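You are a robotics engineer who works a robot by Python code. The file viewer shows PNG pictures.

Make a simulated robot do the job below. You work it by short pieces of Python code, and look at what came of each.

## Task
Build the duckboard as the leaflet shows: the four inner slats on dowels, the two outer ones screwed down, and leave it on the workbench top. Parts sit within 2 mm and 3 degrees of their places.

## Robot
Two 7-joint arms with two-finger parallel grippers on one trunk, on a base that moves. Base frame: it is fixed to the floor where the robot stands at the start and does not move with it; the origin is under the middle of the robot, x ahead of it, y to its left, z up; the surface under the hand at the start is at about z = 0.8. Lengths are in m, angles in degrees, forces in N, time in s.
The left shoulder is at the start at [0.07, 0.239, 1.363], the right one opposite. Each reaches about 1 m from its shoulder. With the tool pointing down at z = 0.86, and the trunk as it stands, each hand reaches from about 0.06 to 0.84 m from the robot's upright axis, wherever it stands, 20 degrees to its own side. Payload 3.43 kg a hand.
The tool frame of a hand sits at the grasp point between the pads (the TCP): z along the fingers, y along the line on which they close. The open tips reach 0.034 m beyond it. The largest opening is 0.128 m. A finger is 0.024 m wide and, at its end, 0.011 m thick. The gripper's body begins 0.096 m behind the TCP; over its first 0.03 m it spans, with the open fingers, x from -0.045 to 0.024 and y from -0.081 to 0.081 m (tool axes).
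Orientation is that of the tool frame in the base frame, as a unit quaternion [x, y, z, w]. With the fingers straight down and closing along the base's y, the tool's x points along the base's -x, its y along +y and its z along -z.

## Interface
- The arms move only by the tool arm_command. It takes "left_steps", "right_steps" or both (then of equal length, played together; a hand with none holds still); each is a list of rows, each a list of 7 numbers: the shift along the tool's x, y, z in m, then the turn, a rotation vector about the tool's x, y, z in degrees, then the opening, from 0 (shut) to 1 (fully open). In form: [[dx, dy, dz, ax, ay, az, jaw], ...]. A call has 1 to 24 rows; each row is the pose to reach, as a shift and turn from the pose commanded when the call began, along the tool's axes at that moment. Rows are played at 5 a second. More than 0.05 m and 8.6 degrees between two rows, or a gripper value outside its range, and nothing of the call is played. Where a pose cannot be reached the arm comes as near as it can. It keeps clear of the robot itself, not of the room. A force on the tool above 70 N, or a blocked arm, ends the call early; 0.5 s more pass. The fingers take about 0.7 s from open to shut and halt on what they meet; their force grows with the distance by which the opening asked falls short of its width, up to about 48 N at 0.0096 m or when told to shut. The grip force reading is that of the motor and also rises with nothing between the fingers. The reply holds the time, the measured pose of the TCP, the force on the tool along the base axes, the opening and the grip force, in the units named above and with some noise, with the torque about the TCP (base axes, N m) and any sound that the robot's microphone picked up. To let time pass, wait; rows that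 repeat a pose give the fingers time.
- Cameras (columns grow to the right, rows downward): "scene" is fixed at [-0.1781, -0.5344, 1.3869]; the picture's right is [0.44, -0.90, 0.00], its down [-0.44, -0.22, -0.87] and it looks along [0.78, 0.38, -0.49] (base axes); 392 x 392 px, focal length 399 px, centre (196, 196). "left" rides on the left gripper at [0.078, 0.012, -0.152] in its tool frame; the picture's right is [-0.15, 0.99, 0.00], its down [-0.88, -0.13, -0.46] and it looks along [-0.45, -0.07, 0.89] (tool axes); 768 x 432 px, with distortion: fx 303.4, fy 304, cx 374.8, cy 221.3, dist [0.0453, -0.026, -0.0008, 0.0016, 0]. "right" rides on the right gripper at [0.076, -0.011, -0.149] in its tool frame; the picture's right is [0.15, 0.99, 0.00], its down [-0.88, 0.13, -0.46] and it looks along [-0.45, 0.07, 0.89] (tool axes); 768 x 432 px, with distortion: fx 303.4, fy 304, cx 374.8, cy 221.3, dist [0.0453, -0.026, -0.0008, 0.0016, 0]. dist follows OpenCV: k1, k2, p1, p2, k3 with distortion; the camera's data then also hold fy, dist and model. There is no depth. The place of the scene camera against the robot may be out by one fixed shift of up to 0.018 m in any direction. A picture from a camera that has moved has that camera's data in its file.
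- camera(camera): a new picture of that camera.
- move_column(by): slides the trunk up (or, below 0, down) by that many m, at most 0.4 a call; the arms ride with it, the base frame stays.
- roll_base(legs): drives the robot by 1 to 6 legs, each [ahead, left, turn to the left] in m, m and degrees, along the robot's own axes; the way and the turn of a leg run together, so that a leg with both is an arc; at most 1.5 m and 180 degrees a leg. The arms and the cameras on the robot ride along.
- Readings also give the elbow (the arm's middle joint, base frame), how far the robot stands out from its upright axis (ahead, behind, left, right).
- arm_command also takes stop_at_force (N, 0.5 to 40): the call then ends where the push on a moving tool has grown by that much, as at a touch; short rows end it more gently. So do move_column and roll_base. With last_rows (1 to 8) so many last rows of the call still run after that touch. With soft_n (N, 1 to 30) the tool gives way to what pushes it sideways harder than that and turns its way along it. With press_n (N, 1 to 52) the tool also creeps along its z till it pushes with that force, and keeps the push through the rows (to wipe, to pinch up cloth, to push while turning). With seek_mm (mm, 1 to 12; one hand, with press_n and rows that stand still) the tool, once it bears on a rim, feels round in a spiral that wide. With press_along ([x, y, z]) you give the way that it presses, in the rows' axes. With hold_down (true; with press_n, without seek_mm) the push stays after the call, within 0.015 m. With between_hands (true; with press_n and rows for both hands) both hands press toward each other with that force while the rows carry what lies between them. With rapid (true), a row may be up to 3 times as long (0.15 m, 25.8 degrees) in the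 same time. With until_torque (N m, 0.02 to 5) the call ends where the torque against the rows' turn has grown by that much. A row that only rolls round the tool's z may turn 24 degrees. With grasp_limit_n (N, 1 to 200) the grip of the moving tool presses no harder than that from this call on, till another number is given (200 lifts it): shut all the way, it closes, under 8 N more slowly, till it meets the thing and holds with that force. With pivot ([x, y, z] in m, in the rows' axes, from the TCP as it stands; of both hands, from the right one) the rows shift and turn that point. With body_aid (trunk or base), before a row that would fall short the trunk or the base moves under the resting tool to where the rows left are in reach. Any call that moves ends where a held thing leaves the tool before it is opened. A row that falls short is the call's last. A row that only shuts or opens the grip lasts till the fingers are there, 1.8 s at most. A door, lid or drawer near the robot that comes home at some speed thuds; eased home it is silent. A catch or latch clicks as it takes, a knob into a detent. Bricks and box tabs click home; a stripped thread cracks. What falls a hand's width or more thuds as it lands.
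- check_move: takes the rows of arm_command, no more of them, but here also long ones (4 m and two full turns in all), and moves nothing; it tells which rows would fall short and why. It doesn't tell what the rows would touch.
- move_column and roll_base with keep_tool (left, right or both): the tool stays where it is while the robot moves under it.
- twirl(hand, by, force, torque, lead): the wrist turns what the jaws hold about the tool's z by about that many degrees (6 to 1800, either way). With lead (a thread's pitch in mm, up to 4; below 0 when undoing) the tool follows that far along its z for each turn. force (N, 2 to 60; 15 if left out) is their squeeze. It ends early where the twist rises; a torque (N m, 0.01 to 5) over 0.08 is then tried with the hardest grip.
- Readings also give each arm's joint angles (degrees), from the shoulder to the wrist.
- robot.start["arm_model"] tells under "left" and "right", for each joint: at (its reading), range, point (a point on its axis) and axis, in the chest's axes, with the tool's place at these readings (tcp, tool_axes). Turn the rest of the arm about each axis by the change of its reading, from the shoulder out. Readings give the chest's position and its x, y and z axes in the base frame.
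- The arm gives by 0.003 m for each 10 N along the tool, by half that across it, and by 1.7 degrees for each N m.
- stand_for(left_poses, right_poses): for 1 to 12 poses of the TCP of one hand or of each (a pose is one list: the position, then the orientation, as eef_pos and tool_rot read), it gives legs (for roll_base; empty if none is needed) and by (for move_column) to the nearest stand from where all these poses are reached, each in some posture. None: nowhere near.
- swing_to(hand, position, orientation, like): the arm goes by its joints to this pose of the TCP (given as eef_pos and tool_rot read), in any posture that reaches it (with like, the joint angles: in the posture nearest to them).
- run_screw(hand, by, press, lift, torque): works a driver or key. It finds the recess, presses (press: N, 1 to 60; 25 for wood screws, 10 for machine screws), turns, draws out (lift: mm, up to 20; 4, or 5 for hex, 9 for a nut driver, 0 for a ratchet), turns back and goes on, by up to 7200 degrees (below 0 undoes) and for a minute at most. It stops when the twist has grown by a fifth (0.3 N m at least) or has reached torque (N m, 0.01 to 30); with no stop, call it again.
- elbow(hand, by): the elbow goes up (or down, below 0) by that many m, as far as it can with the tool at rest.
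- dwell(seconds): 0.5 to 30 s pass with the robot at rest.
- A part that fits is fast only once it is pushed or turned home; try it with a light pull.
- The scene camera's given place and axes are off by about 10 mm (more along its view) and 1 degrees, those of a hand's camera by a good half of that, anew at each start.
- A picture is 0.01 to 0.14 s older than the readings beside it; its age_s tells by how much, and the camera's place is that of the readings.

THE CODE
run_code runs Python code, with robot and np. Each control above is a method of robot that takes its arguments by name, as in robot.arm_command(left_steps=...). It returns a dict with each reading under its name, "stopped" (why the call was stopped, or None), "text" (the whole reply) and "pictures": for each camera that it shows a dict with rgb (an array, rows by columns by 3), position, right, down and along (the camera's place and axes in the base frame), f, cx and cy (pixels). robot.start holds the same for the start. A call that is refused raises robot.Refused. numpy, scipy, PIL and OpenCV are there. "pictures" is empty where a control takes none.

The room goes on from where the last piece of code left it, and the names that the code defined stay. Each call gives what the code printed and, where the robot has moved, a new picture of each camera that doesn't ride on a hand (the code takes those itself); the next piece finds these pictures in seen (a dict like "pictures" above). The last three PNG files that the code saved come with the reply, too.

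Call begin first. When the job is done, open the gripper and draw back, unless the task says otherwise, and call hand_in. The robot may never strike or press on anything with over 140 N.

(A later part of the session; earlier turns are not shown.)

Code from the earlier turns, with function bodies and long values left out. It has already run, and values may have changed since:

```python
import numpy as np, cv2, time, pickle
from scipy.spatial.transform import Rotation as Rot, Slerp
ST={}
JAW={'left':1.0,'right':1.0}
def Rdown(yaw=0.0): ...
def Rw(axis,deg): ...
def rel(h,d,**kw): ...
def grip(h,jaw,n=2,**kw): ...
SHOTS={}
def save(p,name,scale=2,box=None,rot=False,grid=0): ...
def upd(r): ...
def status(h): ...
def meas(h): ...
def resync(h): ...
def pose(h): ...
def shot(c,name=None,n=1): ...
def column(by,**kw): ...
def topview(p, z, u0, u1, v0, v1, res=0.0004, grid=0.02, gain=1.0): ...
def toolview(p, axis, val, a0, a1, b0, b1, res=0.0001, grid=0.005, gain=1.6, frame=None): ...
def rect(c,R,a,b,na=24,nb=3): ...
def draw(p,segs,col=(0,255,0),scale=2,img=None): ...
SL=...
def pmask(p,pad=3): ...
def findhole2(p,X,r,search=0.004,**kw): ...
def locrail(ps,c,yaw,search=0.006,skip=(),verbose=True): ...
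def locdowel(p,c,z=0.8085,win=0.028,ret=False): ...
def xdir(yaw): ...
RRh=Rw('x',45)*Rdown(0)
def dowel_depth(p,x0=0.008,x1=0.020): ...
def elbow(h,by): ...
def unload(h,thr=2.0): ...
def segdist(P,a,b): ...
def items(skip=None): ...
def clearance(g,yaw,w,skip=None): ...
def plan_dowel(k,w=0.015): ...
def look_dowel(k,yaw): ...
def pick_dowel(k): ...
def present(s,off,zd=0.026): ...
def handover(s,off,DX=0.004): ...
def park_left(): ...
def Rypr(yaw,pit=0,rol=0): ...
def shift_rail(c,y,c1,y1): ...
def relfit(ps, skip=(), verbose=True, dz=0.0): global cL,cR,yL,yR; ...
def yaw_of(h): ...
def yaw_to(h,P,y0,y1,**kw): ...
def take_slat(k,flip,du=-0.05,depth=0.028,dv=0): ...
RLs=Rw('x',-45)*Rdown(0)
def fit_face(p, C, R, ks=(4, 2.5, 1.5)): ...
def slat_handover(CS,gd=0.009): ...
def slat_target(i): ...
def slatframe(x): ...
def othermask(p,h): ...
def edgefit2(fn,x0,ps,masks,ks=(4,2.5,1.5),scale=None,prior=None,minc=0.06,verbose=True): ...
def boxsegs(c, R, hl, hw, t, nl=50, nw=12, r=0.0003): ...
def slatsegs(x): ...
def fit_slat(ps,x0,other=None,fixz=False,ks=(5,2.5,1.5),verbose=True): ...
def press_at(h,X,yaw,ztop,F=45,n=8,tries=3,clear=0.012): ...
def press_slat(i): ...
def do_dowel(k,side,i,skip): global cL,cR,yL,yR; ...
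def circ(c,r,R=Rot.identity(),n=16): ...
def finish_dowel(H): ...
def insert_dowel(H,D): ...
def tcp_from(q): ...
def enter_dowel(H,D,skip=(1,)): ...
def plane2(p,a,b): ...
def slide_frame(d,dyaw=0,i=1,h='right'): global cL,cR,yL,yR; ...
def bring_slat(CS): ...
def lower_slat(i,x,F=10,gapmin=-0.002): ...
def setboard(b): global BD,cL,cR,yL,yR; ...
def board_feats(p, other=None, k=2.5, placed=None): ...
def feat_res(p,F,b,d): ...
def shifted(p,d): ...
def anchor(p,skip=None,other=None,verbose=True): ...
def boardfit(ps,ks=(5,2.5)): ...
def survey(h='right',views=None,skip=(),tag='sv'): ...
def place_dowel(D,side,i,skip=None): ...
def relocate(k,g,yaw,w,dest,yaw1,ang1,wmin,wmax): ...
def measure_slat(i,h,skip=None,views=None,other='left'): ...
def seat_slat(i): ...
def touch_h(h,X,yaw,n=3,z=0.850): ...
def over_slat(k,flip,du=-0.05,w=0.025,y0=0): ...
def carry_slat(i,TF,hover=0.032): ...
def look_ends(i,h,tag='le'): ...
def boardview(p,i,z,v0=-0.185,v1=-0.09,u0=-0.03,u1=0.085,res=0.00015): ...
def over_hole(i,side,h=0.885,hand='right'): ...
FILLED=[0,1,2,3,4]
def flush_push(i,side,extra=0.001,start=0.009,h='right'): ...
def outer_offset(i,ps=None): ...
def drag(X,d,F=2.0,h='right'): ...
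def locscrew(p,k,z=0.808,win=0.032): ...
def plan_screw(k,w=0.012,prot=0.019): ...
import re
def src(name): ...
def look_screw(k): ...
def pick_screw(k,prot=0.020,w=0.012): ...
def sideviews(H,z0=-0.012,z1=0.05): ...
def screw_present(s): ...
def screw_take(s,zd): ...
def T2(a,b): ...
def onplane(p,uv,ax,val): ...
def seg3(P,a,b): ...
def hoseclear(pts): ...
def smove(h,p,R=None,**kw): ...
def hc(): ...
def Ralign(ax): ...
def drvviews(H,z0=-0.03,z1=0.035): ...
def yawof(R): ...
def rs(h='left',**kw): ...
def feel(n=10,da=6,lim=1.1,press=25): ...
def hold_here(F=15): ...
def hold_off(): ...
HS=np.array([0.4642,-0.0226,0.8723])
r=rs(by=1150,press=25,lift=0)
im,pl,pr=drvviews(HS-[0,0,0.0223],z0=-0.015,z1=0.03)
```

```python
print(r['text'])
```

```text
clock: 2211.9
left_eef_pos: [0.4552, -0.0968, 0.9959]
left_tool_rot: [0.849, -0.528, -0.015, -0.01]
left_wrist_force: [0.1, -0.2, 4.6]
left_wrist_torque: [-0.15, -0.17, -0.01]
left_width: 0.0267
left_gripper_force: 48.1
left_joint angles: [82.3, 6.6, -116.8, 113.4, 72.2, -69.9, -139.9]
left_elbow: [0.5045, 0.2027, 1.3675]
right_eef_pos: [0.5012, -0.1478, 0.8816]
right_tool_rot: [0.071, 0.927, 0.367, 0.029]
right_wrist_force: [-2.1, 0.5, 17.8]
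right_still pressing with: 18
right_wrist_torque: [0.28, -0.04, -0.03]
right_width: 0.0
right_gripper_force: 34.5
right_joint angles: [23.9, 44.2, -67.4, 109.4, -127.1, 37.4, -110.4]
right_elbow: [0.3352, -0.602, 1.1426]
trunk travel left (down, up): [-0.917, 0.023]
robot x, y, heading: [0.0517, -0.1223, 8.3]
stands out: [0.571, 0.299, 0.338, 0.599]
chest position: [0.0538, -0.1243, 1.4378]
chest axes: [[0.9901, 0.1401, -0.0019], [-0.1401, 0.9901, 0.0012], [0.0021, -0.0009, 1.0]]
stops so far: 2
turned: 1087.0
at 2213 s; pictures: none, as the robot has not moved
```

```python
r=rs(by=200,press=25,lift=0,torque=1.3)
im,pl,pr=drvviews(HS-[0,0,0.0223],z0=-0.015,z1=0.03); save(im,'a.png',1.2)
```

```text
clock: 2224.6
right_still pressing with: 18
trunk travel left (down, up): [-0.917, 0.023]
robot x, y, heading: [0.0517, -0.1223, 8.3]
stops so far: 2
turned: 197.0
stopped: None
left p [ 0.4652 -0.0234  0.9942] z [-0.028 -0.032 -0.999] y [ 0.779 -0.627 -0.001] F [ 0.1 -0.1  5.2] T [-0.02 -0.05  0.02] w 0.0267 gf 47.4 q [69.7, 13.0, -102.2, 114.1, 66.6, -81.7, -41.3] elb [0.427 0.315 1.28 ] t 2224.6
right p [ 0.518  -0.069   0.8807] z [-0.001  0.678 -0.735] y [-0.004  0.735  0.678] F [-2.1  0.5 17.6] T [ 0.26  0.02 -0.06] w 0.0 gf 34.5 q [23.9, 44.3, -67.2, 109.9, -127.1, 37.7, -110.2] elb [ 0.428 -0.544  1.138] t 2224.6
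at 2226 s; pictures: scene, a.png
```

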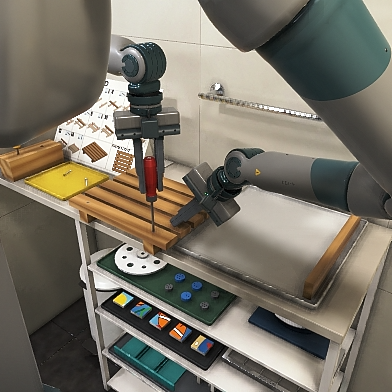

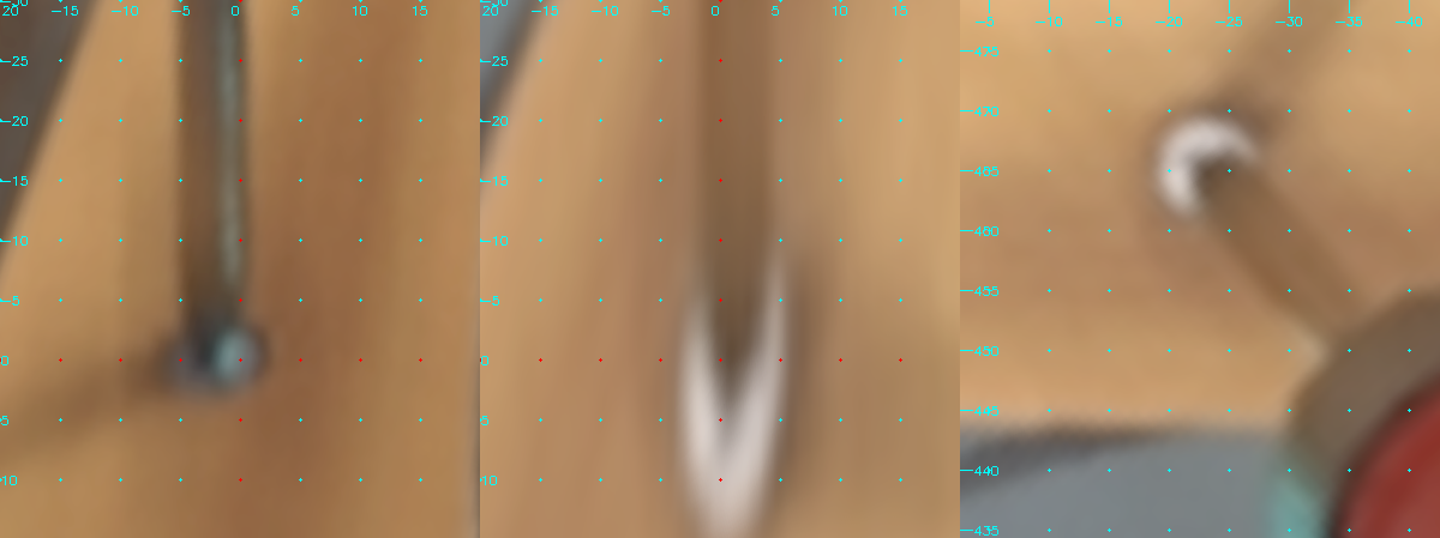

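```python
r=rs(by=100,press=25,lift=0,torque=1.1)
im,pl,pr=drvviews(HS-[0,0,0.0223],z0=-0.015,z1=0.03); 
a=toolview(pl,2,-0.0425,-0.02,0.025,-0.0225,0.0225,gain=1.2)
n=min(len(a),len(im)); save(np.hstack([im[:n],a[:n]]),'a.png',1)
```

```text
clock: 2231.4
right_still pressing with: 18
trunk travel left (down, up): [-0.916, 0.024]
robot x, y, heading: [0.0517, -0.1223, 8.3]
stops so far: 2
turned: 28.0
stopped: the driver slides in the grip
stopped: the driver slides in the grip
left p [ 0.4681 -0.0227  0.9939] z [ 0.018  0.023 -1.   ] y [-0.712  0.703  0.003] F [ 0.   0.4 -1.2] T [0.04 0.03 0.03] w 0.0267 gf 47.4 q [43.2, 10.7, -73.8, 114.8, 46.4, -111.8, 117.0] elb [0.34  0.271 1.132] t 2231.4
right p [ 0.518  -0.069   0.8807] z [-0.001  0.678 -0.735] y [-0.004  0.735  0.678] F [-1.7  0.1 17.8] T [ 0.34  0.03 -0.06] w 0.0 gf 35.1 q [24.0, 44.3, -67.2, 109.9, -127.1, 37.7, -110.1] elb [ 0.428 -0.544  1.138] t 2231.4
at 2232 s; pictures: scene, a.png
```

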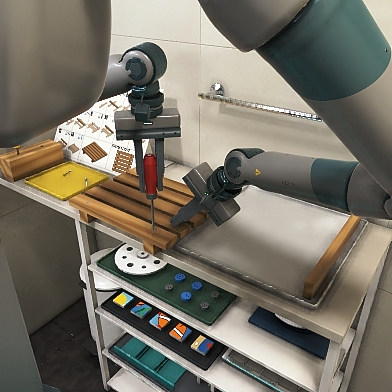

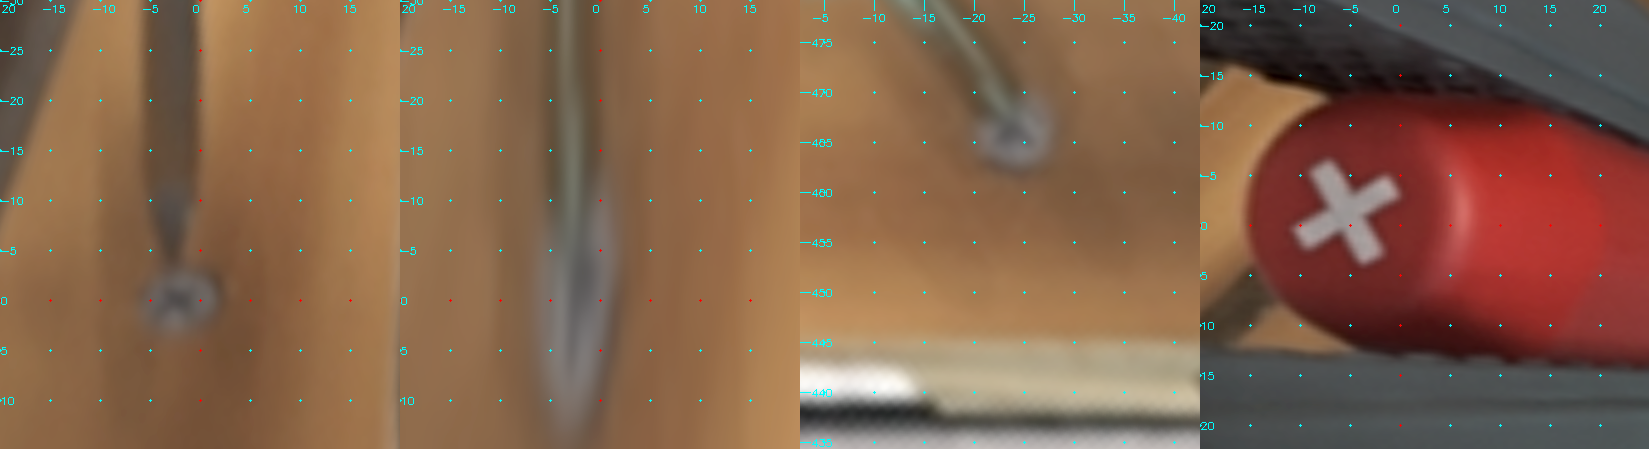

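```python
rel('left',[0,0,0.03],step=0.006,hold=1); elbow('left',0.2); resync('left'); status('left')
hold_off()
smove('left',[0.47,0.05,1.06],Rdown(0)); status('left')
smove('left',[0.52,0.25,1.08],Rdown(0)); elbow('left',0.05); resync('left'); status('left')
RG=Rw('x',62)*Rdown(0)
smove('right',[0.50,-0.10,0.95],RG); smove('right',[0.50,-0.06,0.925],RG,jaw=0.5,hold=3); status('right')
pr=shot('right','g0',n=4)
HSR=np.array([0.4655,-0.0232,0.85])
a=toolview(pr,1,0,-0.015,0.015,-0.01,0.01,res=0.00005,gain=1.2,frame=(HSR,Rdown(0)))
b=topview(pr,0.85,HSR[0]-0.01,HSR[0]+0.01,HSR[1]-0.012,HSR[1]+0.012,0.00005,0.005,1.2)
save(np.hstack([a[:399],b[:399]]),'a.png',1.2); save(pr,'b.png',1.5)
```

```text
elbow None [0.4354 0.3071 1.2897]
left p [ 0.4677 -0.0239  1.0246] z [ 0.023  0.021 -1.   ] y [-0.715  0.699 -0.002] F [ 0.1  0.  -1.1] T [ 0.   -0.01 -0.03] w 0.0267 gf 48.4 q [71.0, 11.7, -99.8, 117.3, 65.8, -88.2, 136.5] elb [0.435 0.307 1.29 ] t 2236.2
left p [0.4696 0.0498 1.0605] z [-0.     0.003 -1.   ] y [0.001 1.    0.003] F [ 0.3 -0.2 -1.1] T [-0.02  0.03  0.  ] w 0.0267 gf 47.7 q [79.8, 21.5, -103.1, 123.0, 72.5, -81.7, 86.8] elb [0.416 0.375 1.358] t 2242.2
elbow None [0.3174 0.4881 1.4542]
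left p [0.5196 0.2519 1.0774] z [-0.002 -0.006 -1.   ] y [ 0.003  1.    -0.006] F [-0.1  0.7 -0.9] T [ 0.01 -0.01 -0.05] w 0.0267 gf 48.2 q [95.3, 41.6, -117.3, 114.0, 83.7, -66.5, 55.5] elb [0.317 0.488 1.454] t 2245.4
right p [ 0.4999 -0.0601  0.9249] z [-0.001  0.884 -0.468] y [0.003 0.468 0.884] F [ 0.2 -0.1  0.4] T [0.02 0.01 0.01] w 0.0639 gf 0.0 q [23.5, 49.4, -72.6, 110.5, -100.7, 13.7, -134.8] elb [ 0.418 -0.575  1.164] t 2247.7
at 2248 s; pictures: scene, a.png, b.png
```

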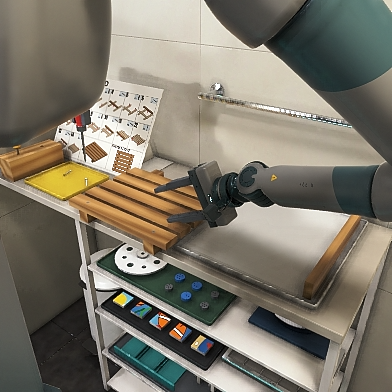

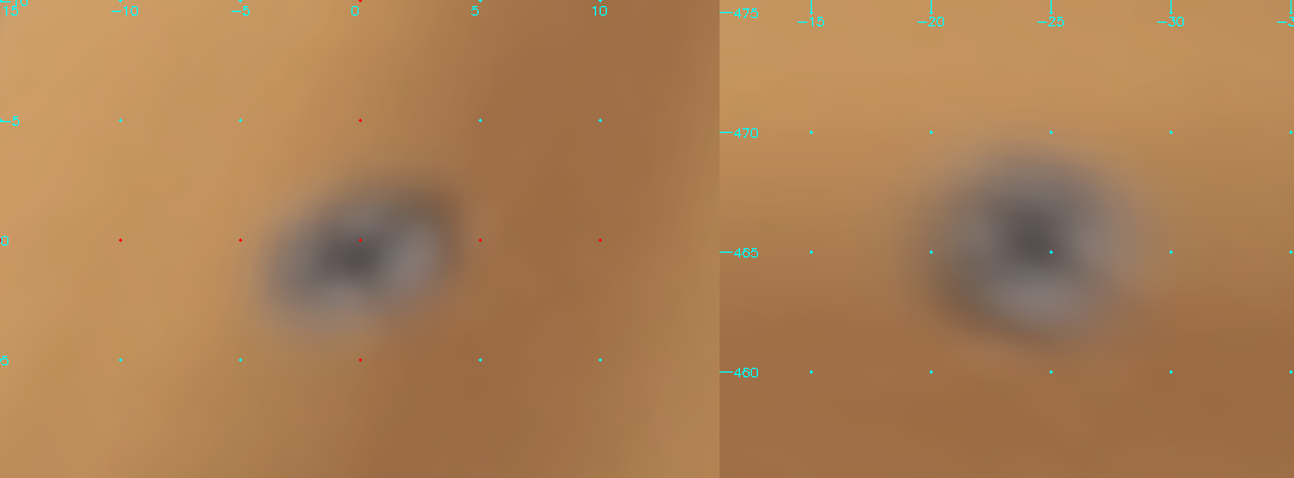

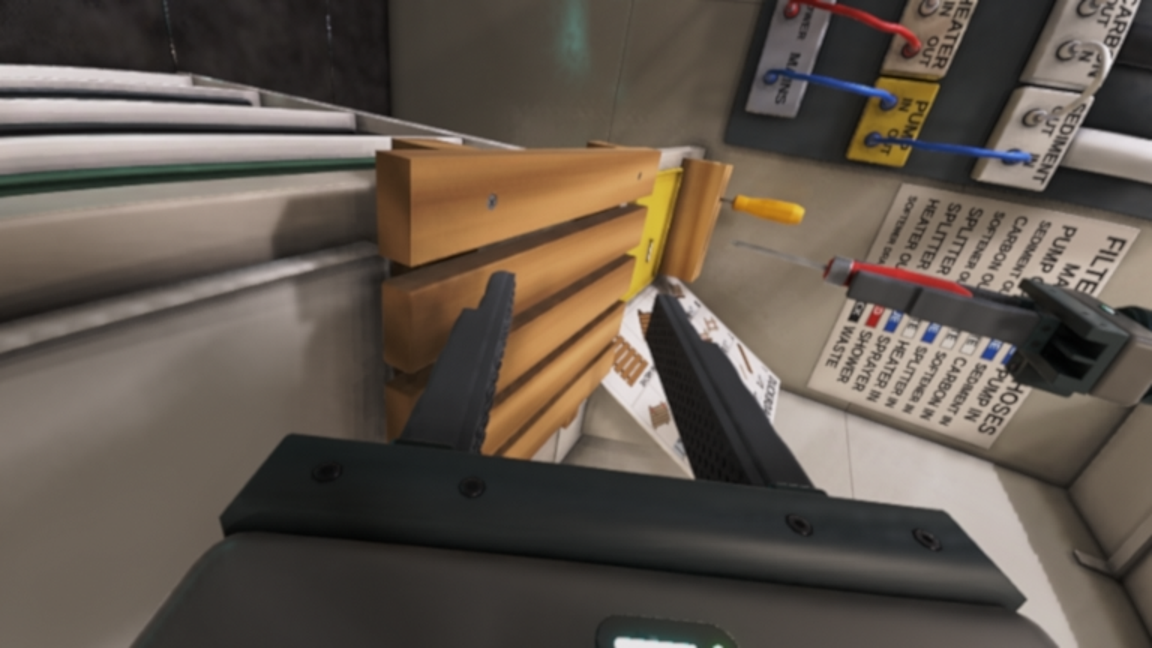

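```python
DV=[]
for yaw in (0,90):
    smove('left',[0.50,0.07,1.02],Rdown(yaw),hold=3)
    q=shot('right','dv%d'%yaw,n=3); DV.append((q,pose('left')))
ql=shot('left','dvl',n=2)
ims=[toolview(q,1,0,-0.02,0.02,0.04,0.16,res=0.00015,gain=1.1,frame=(P[0],Rdown(0))) for q,P in DV]+[toolview(ql,0,0,-0.02,0.02,0.04,0.16,res=0.00015,gain=1.1)]
save(np.hstack(ims),'a.png',1.2); status('left')
```

```text
left p [0.5    0.0689 1.0198] z [ 0.001  0.002 -1.   ] y [-1.     0.002 -0.001] F [-0.   0.3 -1.9] T [0.02 0.02 0.  ] w 0.0267 gf 48.5 q [78.6, 22.2, -106.3, 115.5, 70.8, -76.7, 170.4] elb [0.408 0.385 1.346] t 2255.1
at 2255 s; pictures: scene, a.png
```

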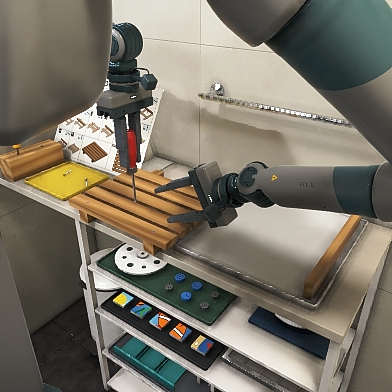

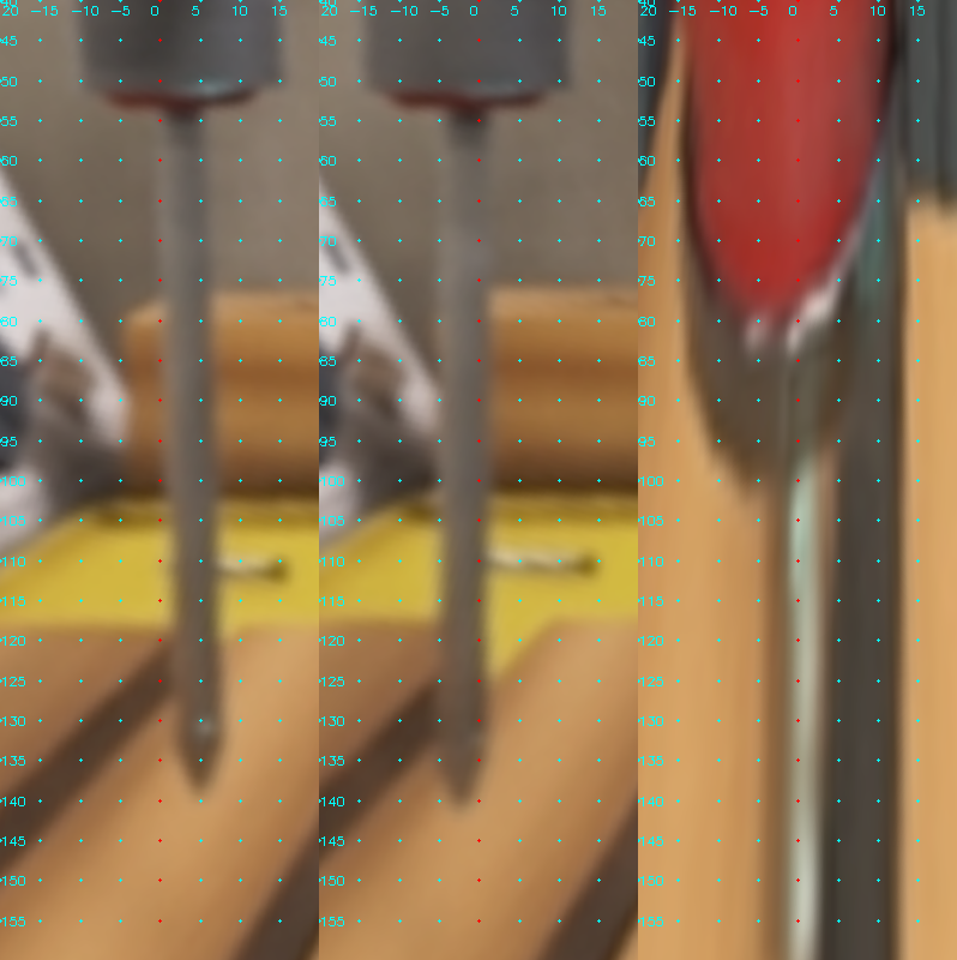

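```python
DTIP=np.array([0.0055,0.0,0.140])
smove('left',[0.53,0.25,1.07],Rdown(40)); smove('left',[0.59,0.44,1.07],Rdown(90)); print(hc())
if ST['left_elbow'][2]<1.40: elbow('left',0.05); resync('left')
smove('right',[0.52,0.03,1.02],Rw('z',5)*Rw('x',65)*Rdown(0),jaw=1.0); smove('right',[0.60,0.20,1.0],Rw('z',5)*Rw('x',65)*Rdown(0),jaw=1.0,hold=2); status('right')
RDv=Rdown(90)*Rot.from_euler('y',-1.4,degrees=True)
HB=np.array([0.6115,0.5995,0.868])
smove('left',HB+[0,-0.03,0.04]-RDv.apply(DTIP),RDv,hold=2); qa=shot('left','blk1',n=2)
smove('left',HB+[0,0,0.012]-RDv.apply(DTIP),RDv,step=0.01,hold=2); print(hc()); status('left')
im,pl,pr=drvviews(HB); save(im,'a.png',1.2)
save(topview(qa,0.868,HB[0]-0.025,HB[0]+0.025,HB[1]-0.03,HB[1]+0.03,0.0001,0.005),'b.png',1); save(pr,'c.png',1.5)
```

```text
(np.float64(0.113), np.float64(0.097))
right p [0.5993 0.2003 1.0001] z [-0.08   0.903 -0.422] y [-0.037  0.42   0.907] F [ 1.  -0.1 -0.5] T [-0.02  0.04  0.  ] w 0.1279 gf 0.0 q [42.2, 18.3, -69.1, 85.9, -98.7, 29.1, -130.5] elb [ 0.515 -0.339  1.133] t 2264.8
move off by 0.0041 0.3
(np.float64(0.067), np.float64(0.052))
left p [0.612  0.601  1.0198] z [-0.002  0.024 -1.   ] y [-1.     0.001  0.002] F [-1.   0.6 -0.5] T [-0.02  0.01 -0.01] w 0.0267 gf 48.5 q [79.5, 42.3, -103.6, 46.9, 96.9, -69.3, 77.5] elb [0.305 0.489 1.373] t 2269.2
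at 2270 s; pictures: scene, a.png, b.png, c.png
```

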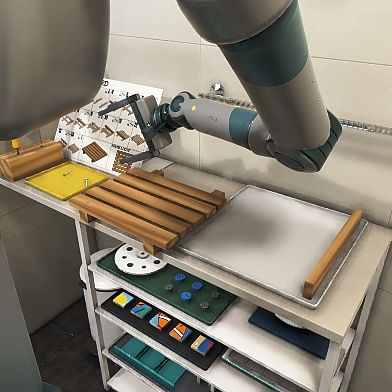

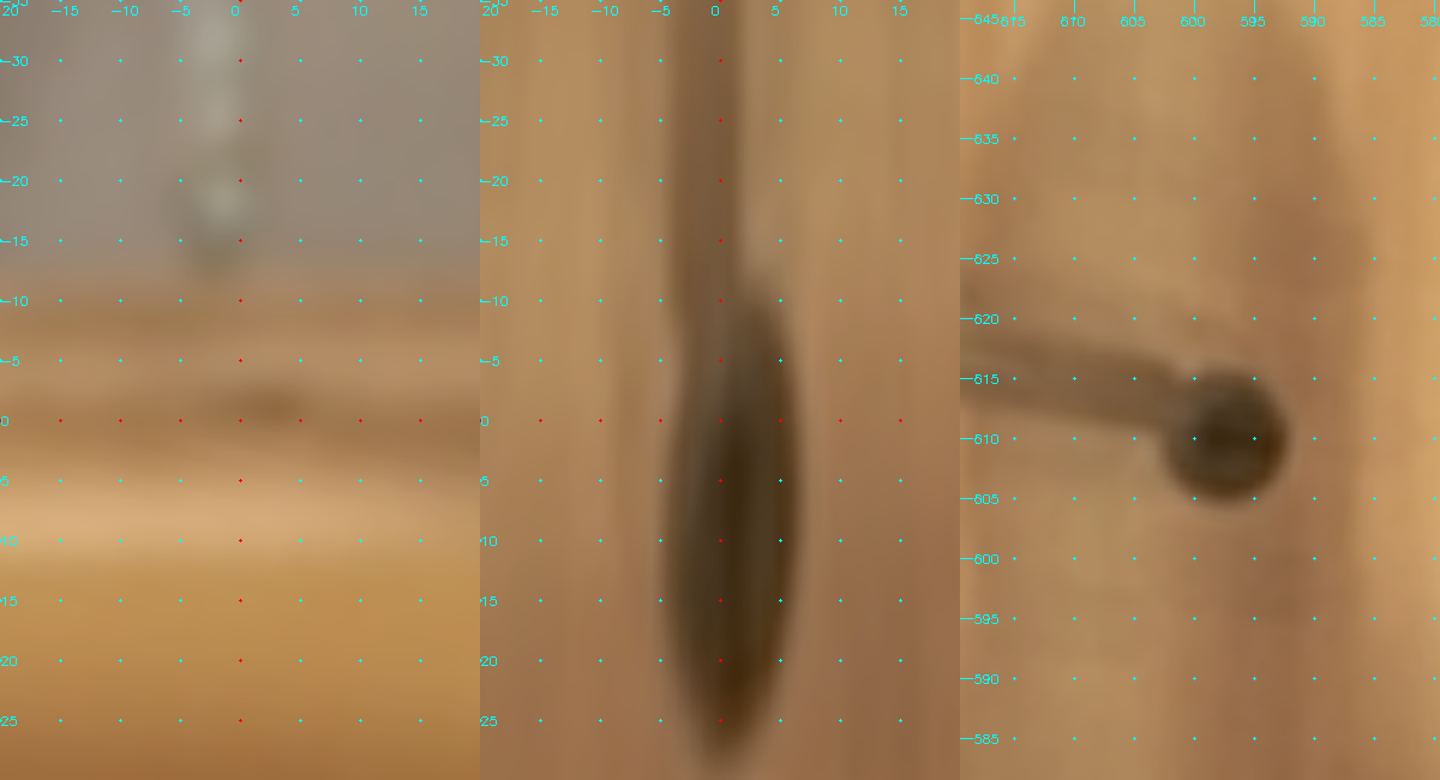

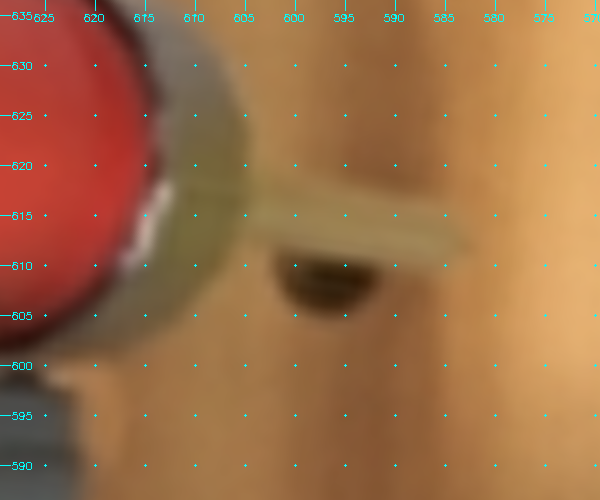

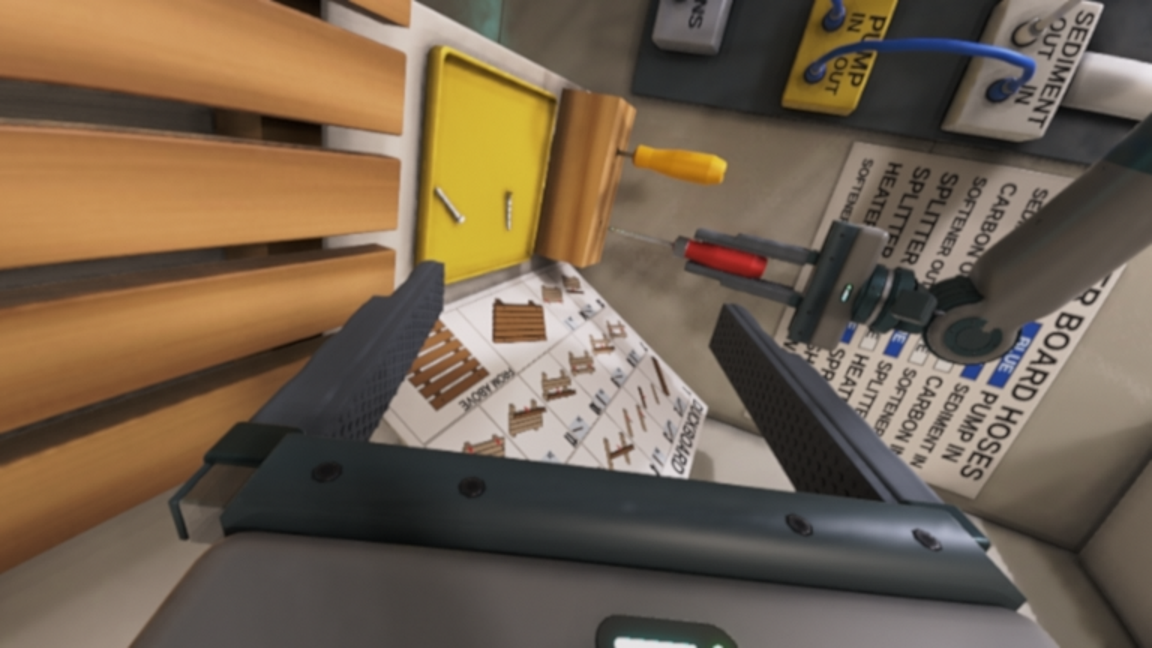

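```python
rel('left',[-0.003,-0.002,-0.004],step=0.003,hold=2)
P,R=pose('left')
r=smove('left',P+[0,0,-0.025],R,step=0.002,stop_at_force=3); status('left')
if r['stopped']: raise Exception('touch')
r=smove('left',P+[0,0,-0.062],R,step=0.003,stop_at_force=4); status('left')
if not r['stopped']: r=smove('left',P+[0,0,-0.078],R,step=0.001,stop_at_force=3); status('left')
print('tip z',(meas('left')[0]+R.apply(DTIP))[2],hc())
pr=shot('right'); save(pr,'a.png',4,box=(330,60,560,230))
```

```text
left p [0.61   0.5985 0.991 ] z [-0.002  0.026 -1.   ] y [-1.     0.002  0.002] F [ 0.1  0.9 -0.1] T [0.15 0.   0.  ] w 0.0267 gf 47.7 q [76.6, 41.0, -102.8, 44.8, 96.3, -67.1, 76.9] elb [0.31  0.48  1.358] t 2274.5
left p [0.61   0.5986 0.9535] z [-0.001  0.024 -1.   ] y [-1.     0.     0.001] F [ 0.7  0.5 -0.8] T [ 0.05 -0.02 -0.01] w 0.0267 gf 47.9 q [72.3, 37.8, -100.7, 37.4, 97.4, -65.2, 72.5] elb [0.322 0.464 1.326] t 2277.5
STOPPED left stopped in row 11 (left hand): the force on the tool changed by as much as was asked; the commanded pose now lies on the row's line, as far along as the tool got
left p [0.61   0.5974 0.945 ] z [ 0.002  0.024 -1.   ] y [-1.    -0.001 -0.002] F [-0.6  2.2  0.7] T [ 0.15 -0.05  0.02] w 0.0267 gf 48.1 q [71.5, 37.4, -100.3, 36.6, 97.2, -64.6, 72.2] elb [0.322 0.463 1.321] t 2280.2
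tip z 0.8049085771694279 (np.float64(0.028), np.float64(0.066))
at 2281 s; pictures: scene, a.png
```

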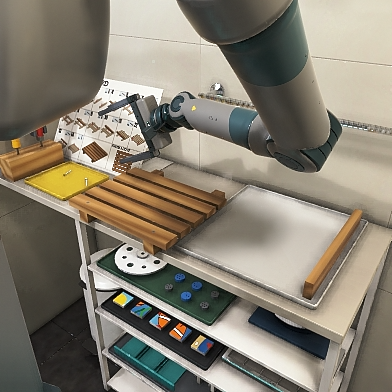

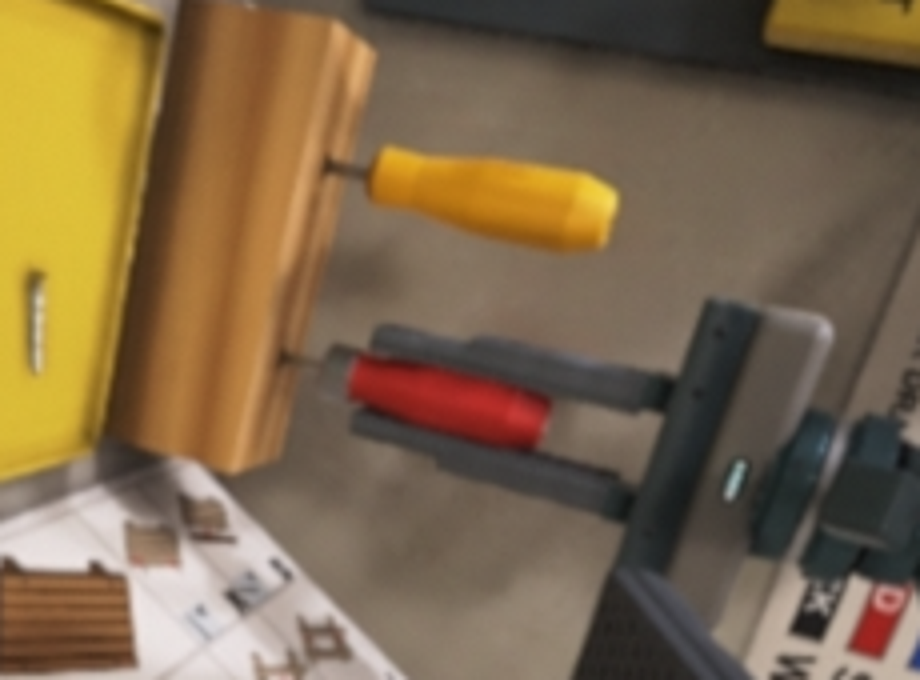

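```python
grip('left',0.42,n=4); 
r=smove('left',pose('left')[0]+[0,0,0.115],pose('left')[1],step=0.008,stop_at_force=4,hold=2); status('left')
q=shot('left','drv8',n=2); save(q,'a.png',1.2)
smove('left',[0.59,0.44,1.07],Rdown(60)); smove('left',[0.56,0.40,1.02],Rdown(0))
smove('right',[0.55,0.05,1.03],RRh); smove('right',[0.55,-0.02,1.0],Rdown(0))
column(-0.07)
PLACED=[1,4,2,3,0]
for n in ['survey','setboard','boardfit','board_feats','over_slat','take_slat','bring_slat','slat_handover','carry_slat','look_ends','outer_offset']:
    s=src(n); print(s[1] if s else n+' missing')
```

```text
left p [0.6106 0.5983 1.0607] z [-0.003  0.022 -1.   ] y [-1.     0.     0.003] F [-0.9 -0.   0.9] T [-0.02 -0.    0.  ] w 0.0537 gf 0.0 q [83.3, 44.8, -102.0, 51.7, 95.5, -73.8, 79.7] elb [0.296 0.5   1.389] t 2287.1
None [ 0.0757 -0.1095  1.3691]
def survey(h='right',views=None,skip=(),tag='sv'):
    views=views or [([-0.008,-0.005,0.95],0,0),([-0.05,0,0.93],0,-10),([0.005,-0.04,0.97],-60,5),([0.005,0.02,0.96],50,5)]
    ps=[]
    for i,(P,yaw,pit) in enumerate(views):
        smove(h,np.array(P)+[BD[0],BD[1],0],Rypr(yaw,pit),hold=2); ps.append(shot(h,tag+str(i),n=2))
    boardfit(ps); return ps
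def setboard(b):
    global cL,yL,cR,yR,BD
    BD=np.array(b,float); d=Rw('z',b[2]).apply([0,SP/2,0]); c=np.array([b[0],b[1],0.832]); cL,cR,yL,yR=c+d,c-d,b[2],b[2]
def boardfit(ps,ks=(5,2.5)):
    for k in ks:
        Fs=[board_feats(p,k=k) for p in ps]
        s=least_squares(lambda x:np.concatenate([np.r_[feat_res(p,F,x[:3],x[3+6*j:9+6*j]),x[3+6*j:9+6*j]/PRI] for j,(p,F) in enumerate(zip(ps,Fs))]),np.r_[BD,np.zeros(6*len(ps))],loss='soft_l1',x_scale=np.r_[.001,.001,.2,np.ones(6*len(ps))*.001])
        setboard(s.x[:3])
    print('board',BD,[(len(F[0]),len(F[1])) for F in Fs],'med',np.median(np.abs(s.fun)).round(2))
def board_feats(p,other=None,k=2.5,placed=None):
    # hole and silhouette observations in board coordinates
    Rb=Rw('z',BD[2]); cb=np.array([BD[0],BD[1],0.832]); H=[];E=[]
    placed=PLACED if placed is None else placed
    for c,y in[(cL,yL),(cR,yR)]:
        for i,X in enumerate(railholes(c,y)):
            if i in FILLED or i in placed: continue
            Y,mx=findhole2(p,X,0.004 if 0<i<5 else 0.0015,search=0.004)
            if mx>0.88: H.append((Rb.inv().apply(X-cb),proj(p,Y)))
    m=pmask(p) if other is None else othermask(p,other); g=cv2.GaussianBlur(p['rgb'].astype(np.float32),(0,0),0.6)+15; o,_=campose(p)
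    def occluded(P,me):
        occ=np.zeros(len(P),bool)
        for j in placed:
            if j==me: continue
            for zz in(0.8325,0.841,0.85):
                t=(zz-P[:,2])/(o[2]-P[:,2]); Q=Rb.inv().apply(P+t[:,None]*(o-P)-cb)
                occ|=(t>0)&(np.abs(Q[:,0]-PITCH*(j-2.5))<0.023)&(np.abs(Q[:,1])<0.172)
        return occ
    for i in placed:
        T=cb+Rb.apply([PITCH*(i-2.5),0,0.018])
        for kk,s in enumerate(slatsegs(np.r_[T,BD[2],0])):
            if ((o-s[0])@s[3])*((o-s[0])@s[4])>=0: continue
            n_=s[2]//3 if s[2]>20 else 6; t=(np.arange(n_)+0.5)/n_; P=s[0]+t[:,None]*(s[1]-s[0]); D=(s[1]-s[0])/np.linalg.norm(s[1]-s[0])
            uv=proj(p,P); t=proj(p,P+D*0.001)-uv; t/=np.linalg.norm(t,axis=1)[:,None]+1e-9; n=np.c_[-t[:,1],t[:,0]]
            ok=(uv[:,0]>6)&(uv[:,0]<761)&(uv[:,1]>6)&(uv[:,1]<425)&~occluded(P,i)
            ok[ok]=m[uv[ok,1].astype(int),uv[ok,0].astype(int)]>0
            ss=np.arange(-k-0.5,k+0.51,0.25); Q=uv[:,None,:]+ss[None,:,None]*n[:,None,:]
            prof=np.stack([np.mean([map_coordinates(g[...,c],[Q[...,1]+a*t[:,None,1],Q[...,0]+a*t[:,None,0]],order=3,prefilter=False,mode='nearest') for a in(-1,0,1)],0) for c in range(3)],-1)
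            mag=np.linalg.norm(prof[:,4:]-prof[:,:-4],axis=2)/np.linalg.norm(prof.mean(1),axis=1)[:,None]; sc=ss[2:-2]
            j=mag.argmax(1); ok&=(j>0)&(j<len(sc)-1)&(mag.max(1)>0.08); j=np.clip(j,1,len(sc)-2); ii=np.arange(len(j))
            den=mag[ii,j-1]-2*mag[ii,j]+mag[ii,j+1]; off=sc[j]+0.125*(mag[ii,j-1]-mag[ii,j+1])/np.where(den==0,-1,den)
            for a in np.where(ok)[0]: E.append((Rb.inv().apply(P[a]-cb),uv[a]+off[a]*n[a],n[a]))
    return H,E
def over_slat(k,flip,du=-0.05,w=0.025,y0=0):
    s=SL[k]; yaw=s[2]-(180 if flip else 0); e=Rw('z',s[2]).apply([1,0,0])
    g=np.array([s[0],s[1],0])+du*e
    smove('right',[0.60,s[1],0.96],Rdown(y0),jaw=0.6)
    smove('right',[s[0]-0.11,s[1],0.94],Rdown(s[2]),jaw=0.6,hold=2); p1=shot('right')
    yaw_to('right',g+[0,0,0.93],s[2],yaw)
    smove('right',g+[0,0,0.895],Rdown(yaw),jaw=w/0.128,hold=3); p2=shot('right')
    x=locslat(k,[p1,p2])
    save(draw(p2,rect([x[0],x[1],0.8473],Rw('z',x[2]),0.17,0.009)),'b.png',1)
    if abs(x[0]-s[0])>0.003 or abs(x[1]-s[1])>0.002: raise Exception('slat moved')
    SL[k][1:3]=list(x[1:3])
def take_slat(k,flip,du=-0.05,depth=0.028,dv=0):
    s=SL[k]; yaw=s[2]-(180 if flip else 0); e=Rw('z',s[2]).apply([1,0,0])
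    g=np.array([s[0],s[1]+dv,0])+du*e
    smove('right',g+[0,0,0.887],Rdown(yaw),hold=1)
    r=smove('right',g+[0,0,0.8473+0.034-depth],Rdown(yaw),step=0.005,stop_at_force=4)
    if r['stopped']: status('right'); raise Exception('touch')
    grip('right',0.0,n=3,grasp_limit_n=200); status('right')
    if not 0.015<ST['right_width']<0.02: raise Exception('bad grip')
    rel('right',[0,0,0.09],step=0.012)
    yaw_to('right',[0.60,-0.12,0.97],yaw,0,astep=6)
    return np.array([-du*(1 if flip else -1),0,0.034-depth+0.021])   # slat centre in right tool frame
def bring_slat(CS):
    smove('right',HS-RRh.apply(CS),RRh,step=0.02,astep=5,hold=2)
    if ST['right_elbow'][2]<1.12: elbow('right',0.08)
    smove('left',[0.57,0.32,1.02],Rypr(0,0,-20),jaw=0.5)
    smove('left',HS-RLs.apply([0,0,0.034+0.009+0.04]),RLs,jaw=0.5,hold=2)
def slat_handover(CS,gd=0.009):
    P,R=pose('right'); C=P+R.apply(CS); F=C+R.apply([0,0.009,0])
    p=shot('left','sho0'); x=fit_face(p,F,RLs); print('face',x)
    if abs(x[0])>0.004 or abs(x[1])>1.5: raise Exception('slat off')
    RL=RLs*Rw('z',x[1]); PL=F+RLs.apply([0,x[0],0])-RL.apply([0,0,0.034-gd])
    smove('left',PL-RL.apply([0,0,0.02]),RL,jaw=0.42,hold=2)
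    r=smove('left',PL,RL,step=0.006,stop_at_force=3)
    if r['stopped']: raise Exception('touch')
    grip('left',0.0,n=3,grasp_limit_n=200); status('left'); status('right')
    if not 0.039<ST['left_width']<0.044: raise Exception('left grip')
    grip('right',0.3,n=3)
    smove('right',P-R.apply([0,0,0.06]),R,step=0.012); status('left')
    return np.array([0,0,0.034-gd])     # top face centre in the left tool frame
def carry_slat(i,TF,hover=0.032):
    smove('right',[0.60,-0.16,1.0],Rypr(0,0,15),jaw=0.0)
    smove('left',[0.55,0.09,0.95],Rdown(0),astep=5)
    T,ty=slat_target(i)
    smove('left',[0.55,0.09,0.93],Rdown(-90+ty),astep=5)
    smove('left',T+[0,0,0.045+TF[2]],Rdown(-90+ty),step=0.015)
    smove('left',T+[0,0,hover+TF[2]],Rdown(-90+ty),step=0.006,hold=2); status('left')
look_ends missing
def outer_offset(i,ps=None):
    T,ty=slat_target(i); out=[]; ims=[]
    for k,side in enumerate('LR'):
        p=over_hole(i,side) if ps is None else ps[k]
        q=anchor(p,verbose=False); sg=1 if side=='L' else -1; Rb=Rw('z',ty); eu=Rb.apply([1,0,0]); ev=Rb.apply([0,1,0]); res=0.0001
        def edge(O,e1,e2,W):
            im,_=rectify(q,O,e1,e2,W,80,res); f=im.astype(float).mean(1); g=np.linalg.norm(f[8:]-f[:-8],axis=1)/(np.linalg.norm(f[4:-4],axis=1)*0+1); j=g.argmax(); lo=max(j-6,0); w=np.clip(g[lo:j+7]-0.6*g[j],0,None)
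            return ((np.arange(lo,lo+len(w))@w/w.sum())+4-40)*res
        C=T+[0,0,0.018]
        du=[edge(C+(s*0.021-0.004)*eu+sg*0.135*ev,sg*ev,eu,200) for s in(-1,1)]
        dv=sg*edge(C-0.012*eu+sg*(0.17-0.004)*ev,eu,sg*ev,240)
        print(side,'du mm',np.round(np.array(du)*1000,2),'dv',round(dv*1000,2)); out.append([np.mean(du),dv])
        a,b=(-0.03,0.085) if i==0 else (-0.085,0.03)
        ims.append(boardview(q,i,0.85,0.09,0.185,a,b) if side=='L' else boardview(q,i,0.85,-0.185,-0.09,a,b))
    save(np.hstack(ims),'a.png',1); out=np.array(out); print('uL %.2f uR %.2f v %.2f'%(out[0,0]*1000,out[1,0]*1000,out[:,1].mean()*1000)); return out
at 2298 s; pictures: scene, a.png
```

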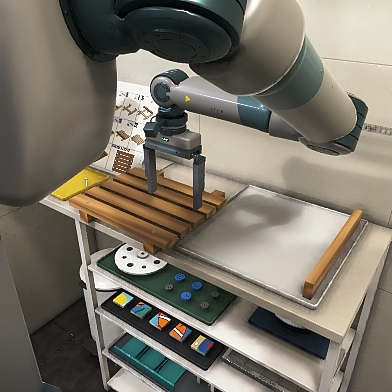

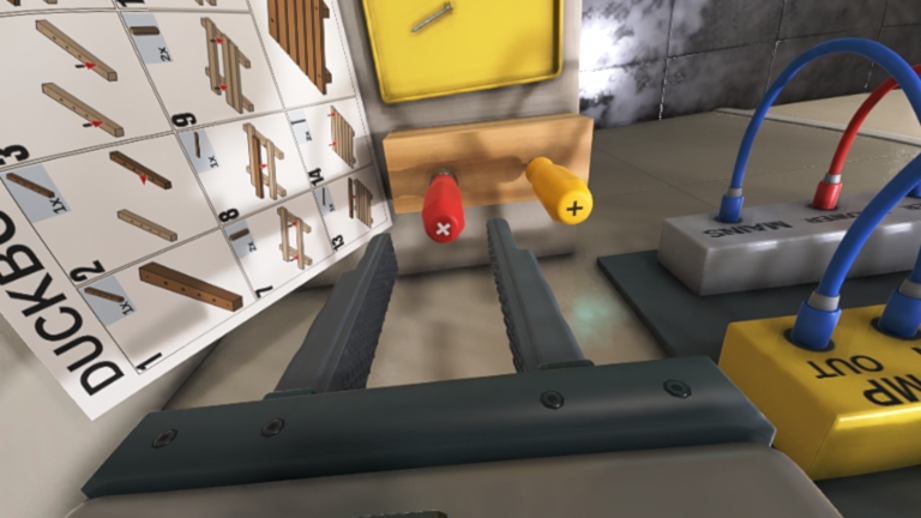

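```python
import glob
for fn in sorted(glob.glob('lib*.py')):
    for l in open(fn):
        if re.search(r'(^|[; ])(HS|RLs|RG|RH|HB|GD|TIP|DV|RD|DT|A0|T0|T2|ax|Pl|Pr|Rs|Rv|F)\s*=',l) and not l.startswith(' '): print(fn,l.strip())
ps=survey(); print(BD)
```

```text
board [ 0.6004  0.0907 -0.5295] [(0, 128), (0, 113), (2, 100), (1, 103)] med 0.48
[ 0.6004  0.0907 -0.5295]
at 2309 s; pictures: scene
```

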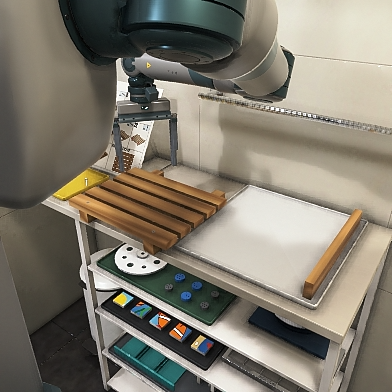

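```python
q=SHOTS['sho0']; HS=(q['cp'] if 'cp' in q else q['tp'])+RLs.apply([0,0,0.083]); print(HS, RLs.apply([0,0,1]),RLs.apply([0,1,0]),np.degrees((Rot.from_quat(q['tq']).inv()*RLs).magnitude()))
HS=HS.round(3); HSLAT=HS.copy()
out=outer_offset(0)
```

```text
[0.5805 0.08   0.9401] [ 0.     -0.7071 -0.7071] [ 0.      0.7071 -0.7071] 0.2573944814188234
L du mm [0.03 0.44] dv 0.17
R du mm [0.46 0.45] dv 0.4
uL 0.23 uR 0.46 v 0.29
at 2314 s; pictures: scene, a.png
```

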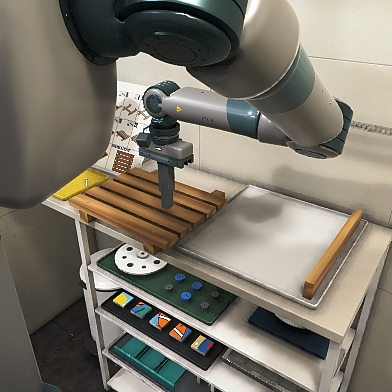

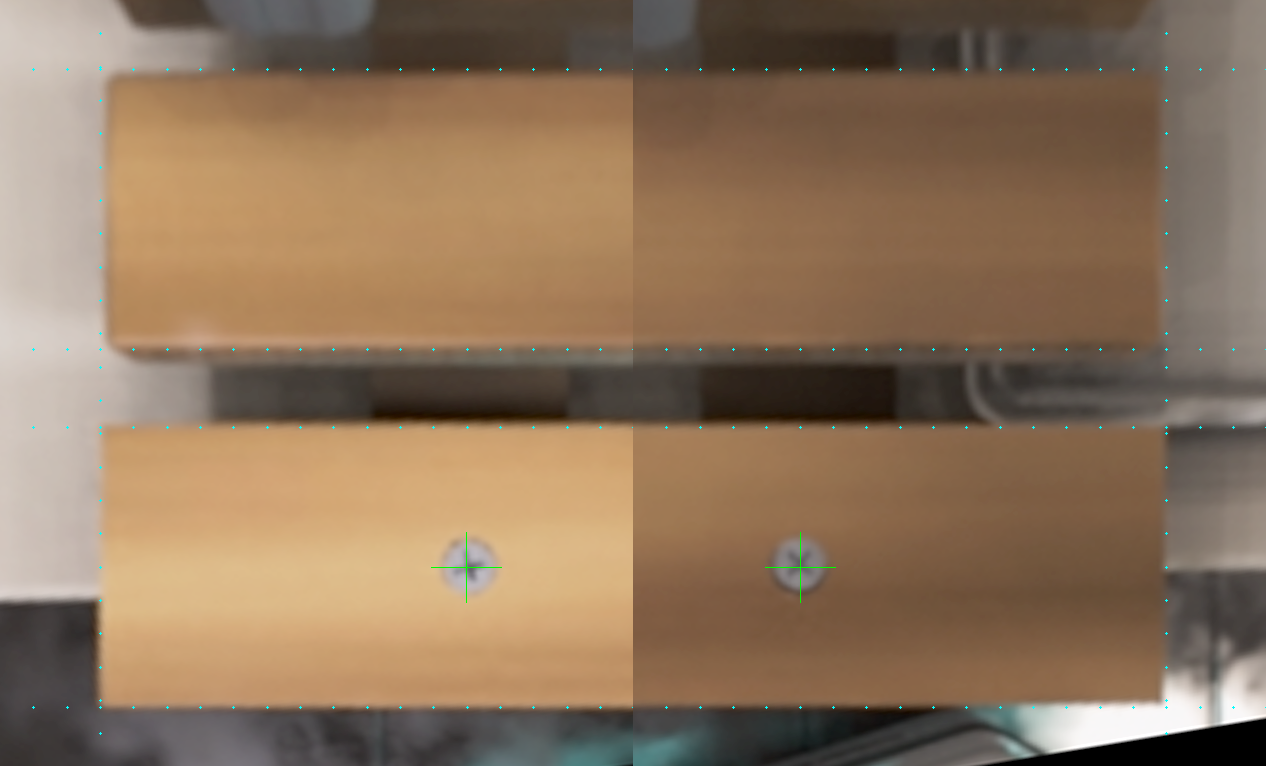

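```python
T4,ty=slat_target(4); ue=T4[0]+0.021
smove('right',[ue+0.019,T4[1],0.93],Rdown(0),jaw=1.0,hold=3)
r=smove('right',[ue+0.019,T4[1],0.871],Rdown(0),step=0.008,stop_at_force=3)
if r['stopped']: raise Exception('touch')
r=smove('right',[ue+0.012-0.02,T4[1],0.871],Rdown(0),step=0.003,stop_at_force=20); status('right')
r=smove('right',[ue+0.012-0.071,T4[1],0.871],Rdown(0),step=0.003,stop_at_force=15,hold=2); status('right')
rel('right',[0.008,0,0],step=0.004); rel('right',[0,0,0.06],step=0.015)
setboard([BD[0]-0.070,BD[1],-0.1])
ps=survey(views=[([0.06,-0.005,0.96],0,0),([0.0,0,0.95],0,-10),([0.07,-0.04,0.97],-60,5),([0.07,0.02,0.96],50,5)]); print(BD)
p=ps[0]
for i in range(5): 
    T,ty=slat_target(i); p=dict(p,rgb=np.array(draw(p,rect(T+[0,0,0.018],Rw('z',ty),0.021,0.17))))
save(p,'a.png',1.8)
```

```text
right p [0.6941 0.0902 0.8711] z [ 0.001  0.001 -1.   ] y [0.    1.    0.001] F [3.6 0.5 0.5] T [ 0.04 -0.13  0.01] w 0.1273 gf 0.2 q [61.9, 6.8, -81.7, 65.4, -117.6, 82.2, -104.6] elb [ 0.575 -0.226  1.168] t 2321.8
right p [0.6429 0.09   0.8711] z [ 0. -0. -1.] y [0. 1. 0.] F [3.1 0.6 1.4] T [-0.  -0.1  0. ] w 0.1274 gf 0.0 q [59.6, 8.5, -82.2, 75.8, -120.1, 85.1, -96.4] elb [ 0.573 -0.241  1.152] t 2325.9
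board [ 0.5299  0.0897 -0.2023] [(0, 104), (1, 113), (2, 99), (2, 101)] med 0.48
[ 0.5299  0.0897 -0.2023]

Python died in this piece (out of memory, or a crash in a library). The names are as they were before it; the robot is as its last call left it.
at 2339 s; pictures: scene
```

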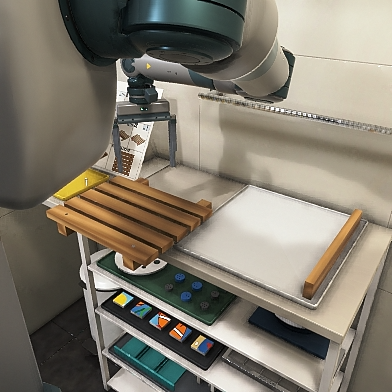

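```python
upd(robot.dwell(seconds=0.5)); resync('left'); resync('right'); JAW['right']=1.0
setboard([0.5299,0.0897,-0.2023]); status('left'); status('right'); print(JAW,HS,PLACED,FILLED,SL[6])
import resource; print(resource.getrusage(resource.RUSAGE_SELF).ru_maxrss/1e3,'MB',len(SHOTS))
print(src('draw')[1]); print(src('rect')[1])
```

```text
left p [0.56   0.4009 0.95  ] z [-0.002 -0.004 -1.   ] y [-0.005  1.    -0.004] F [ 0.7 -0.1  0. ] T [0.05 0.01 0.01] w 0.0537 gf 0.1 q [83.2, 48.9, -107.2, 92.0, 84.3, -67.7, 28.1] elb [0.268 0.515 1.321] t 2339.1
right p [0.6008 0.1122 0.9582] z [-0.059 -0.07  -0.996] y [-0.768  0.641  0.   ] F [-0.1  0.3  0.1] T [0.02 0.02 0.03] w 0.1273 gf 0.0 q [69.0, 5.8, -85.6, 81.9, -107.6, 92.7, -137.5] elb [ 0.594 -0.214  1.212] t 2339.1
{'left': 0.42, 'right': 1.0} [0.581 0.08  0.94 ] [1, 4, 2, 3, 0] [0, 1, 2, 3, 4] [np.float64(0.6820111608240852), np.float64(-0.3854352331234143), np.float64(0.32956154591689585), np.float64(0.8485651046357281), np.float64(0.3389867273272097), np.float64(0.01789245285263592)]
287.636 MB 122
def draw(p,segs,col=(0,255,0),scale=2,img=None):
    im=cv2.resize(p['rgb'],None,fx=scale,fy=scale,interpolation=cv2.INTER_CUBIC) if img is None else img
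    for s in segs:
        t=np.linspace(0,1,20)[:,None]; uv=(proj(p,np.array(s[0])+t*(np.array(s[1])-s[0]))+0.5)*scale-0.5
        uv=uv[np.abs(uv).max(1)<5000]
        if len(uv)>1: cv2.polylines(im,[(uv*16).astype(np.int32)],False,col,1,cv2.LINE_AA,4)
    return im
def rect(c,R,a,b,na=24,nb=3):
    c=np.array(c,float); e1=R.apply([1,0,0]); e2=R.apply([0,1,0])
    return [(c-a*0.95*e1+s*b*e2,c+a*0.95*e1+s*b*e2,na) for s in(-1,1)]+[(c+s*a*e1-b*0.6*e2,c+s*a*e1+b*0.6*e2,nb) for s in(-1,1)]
at 2339 s; pictures: scene
```

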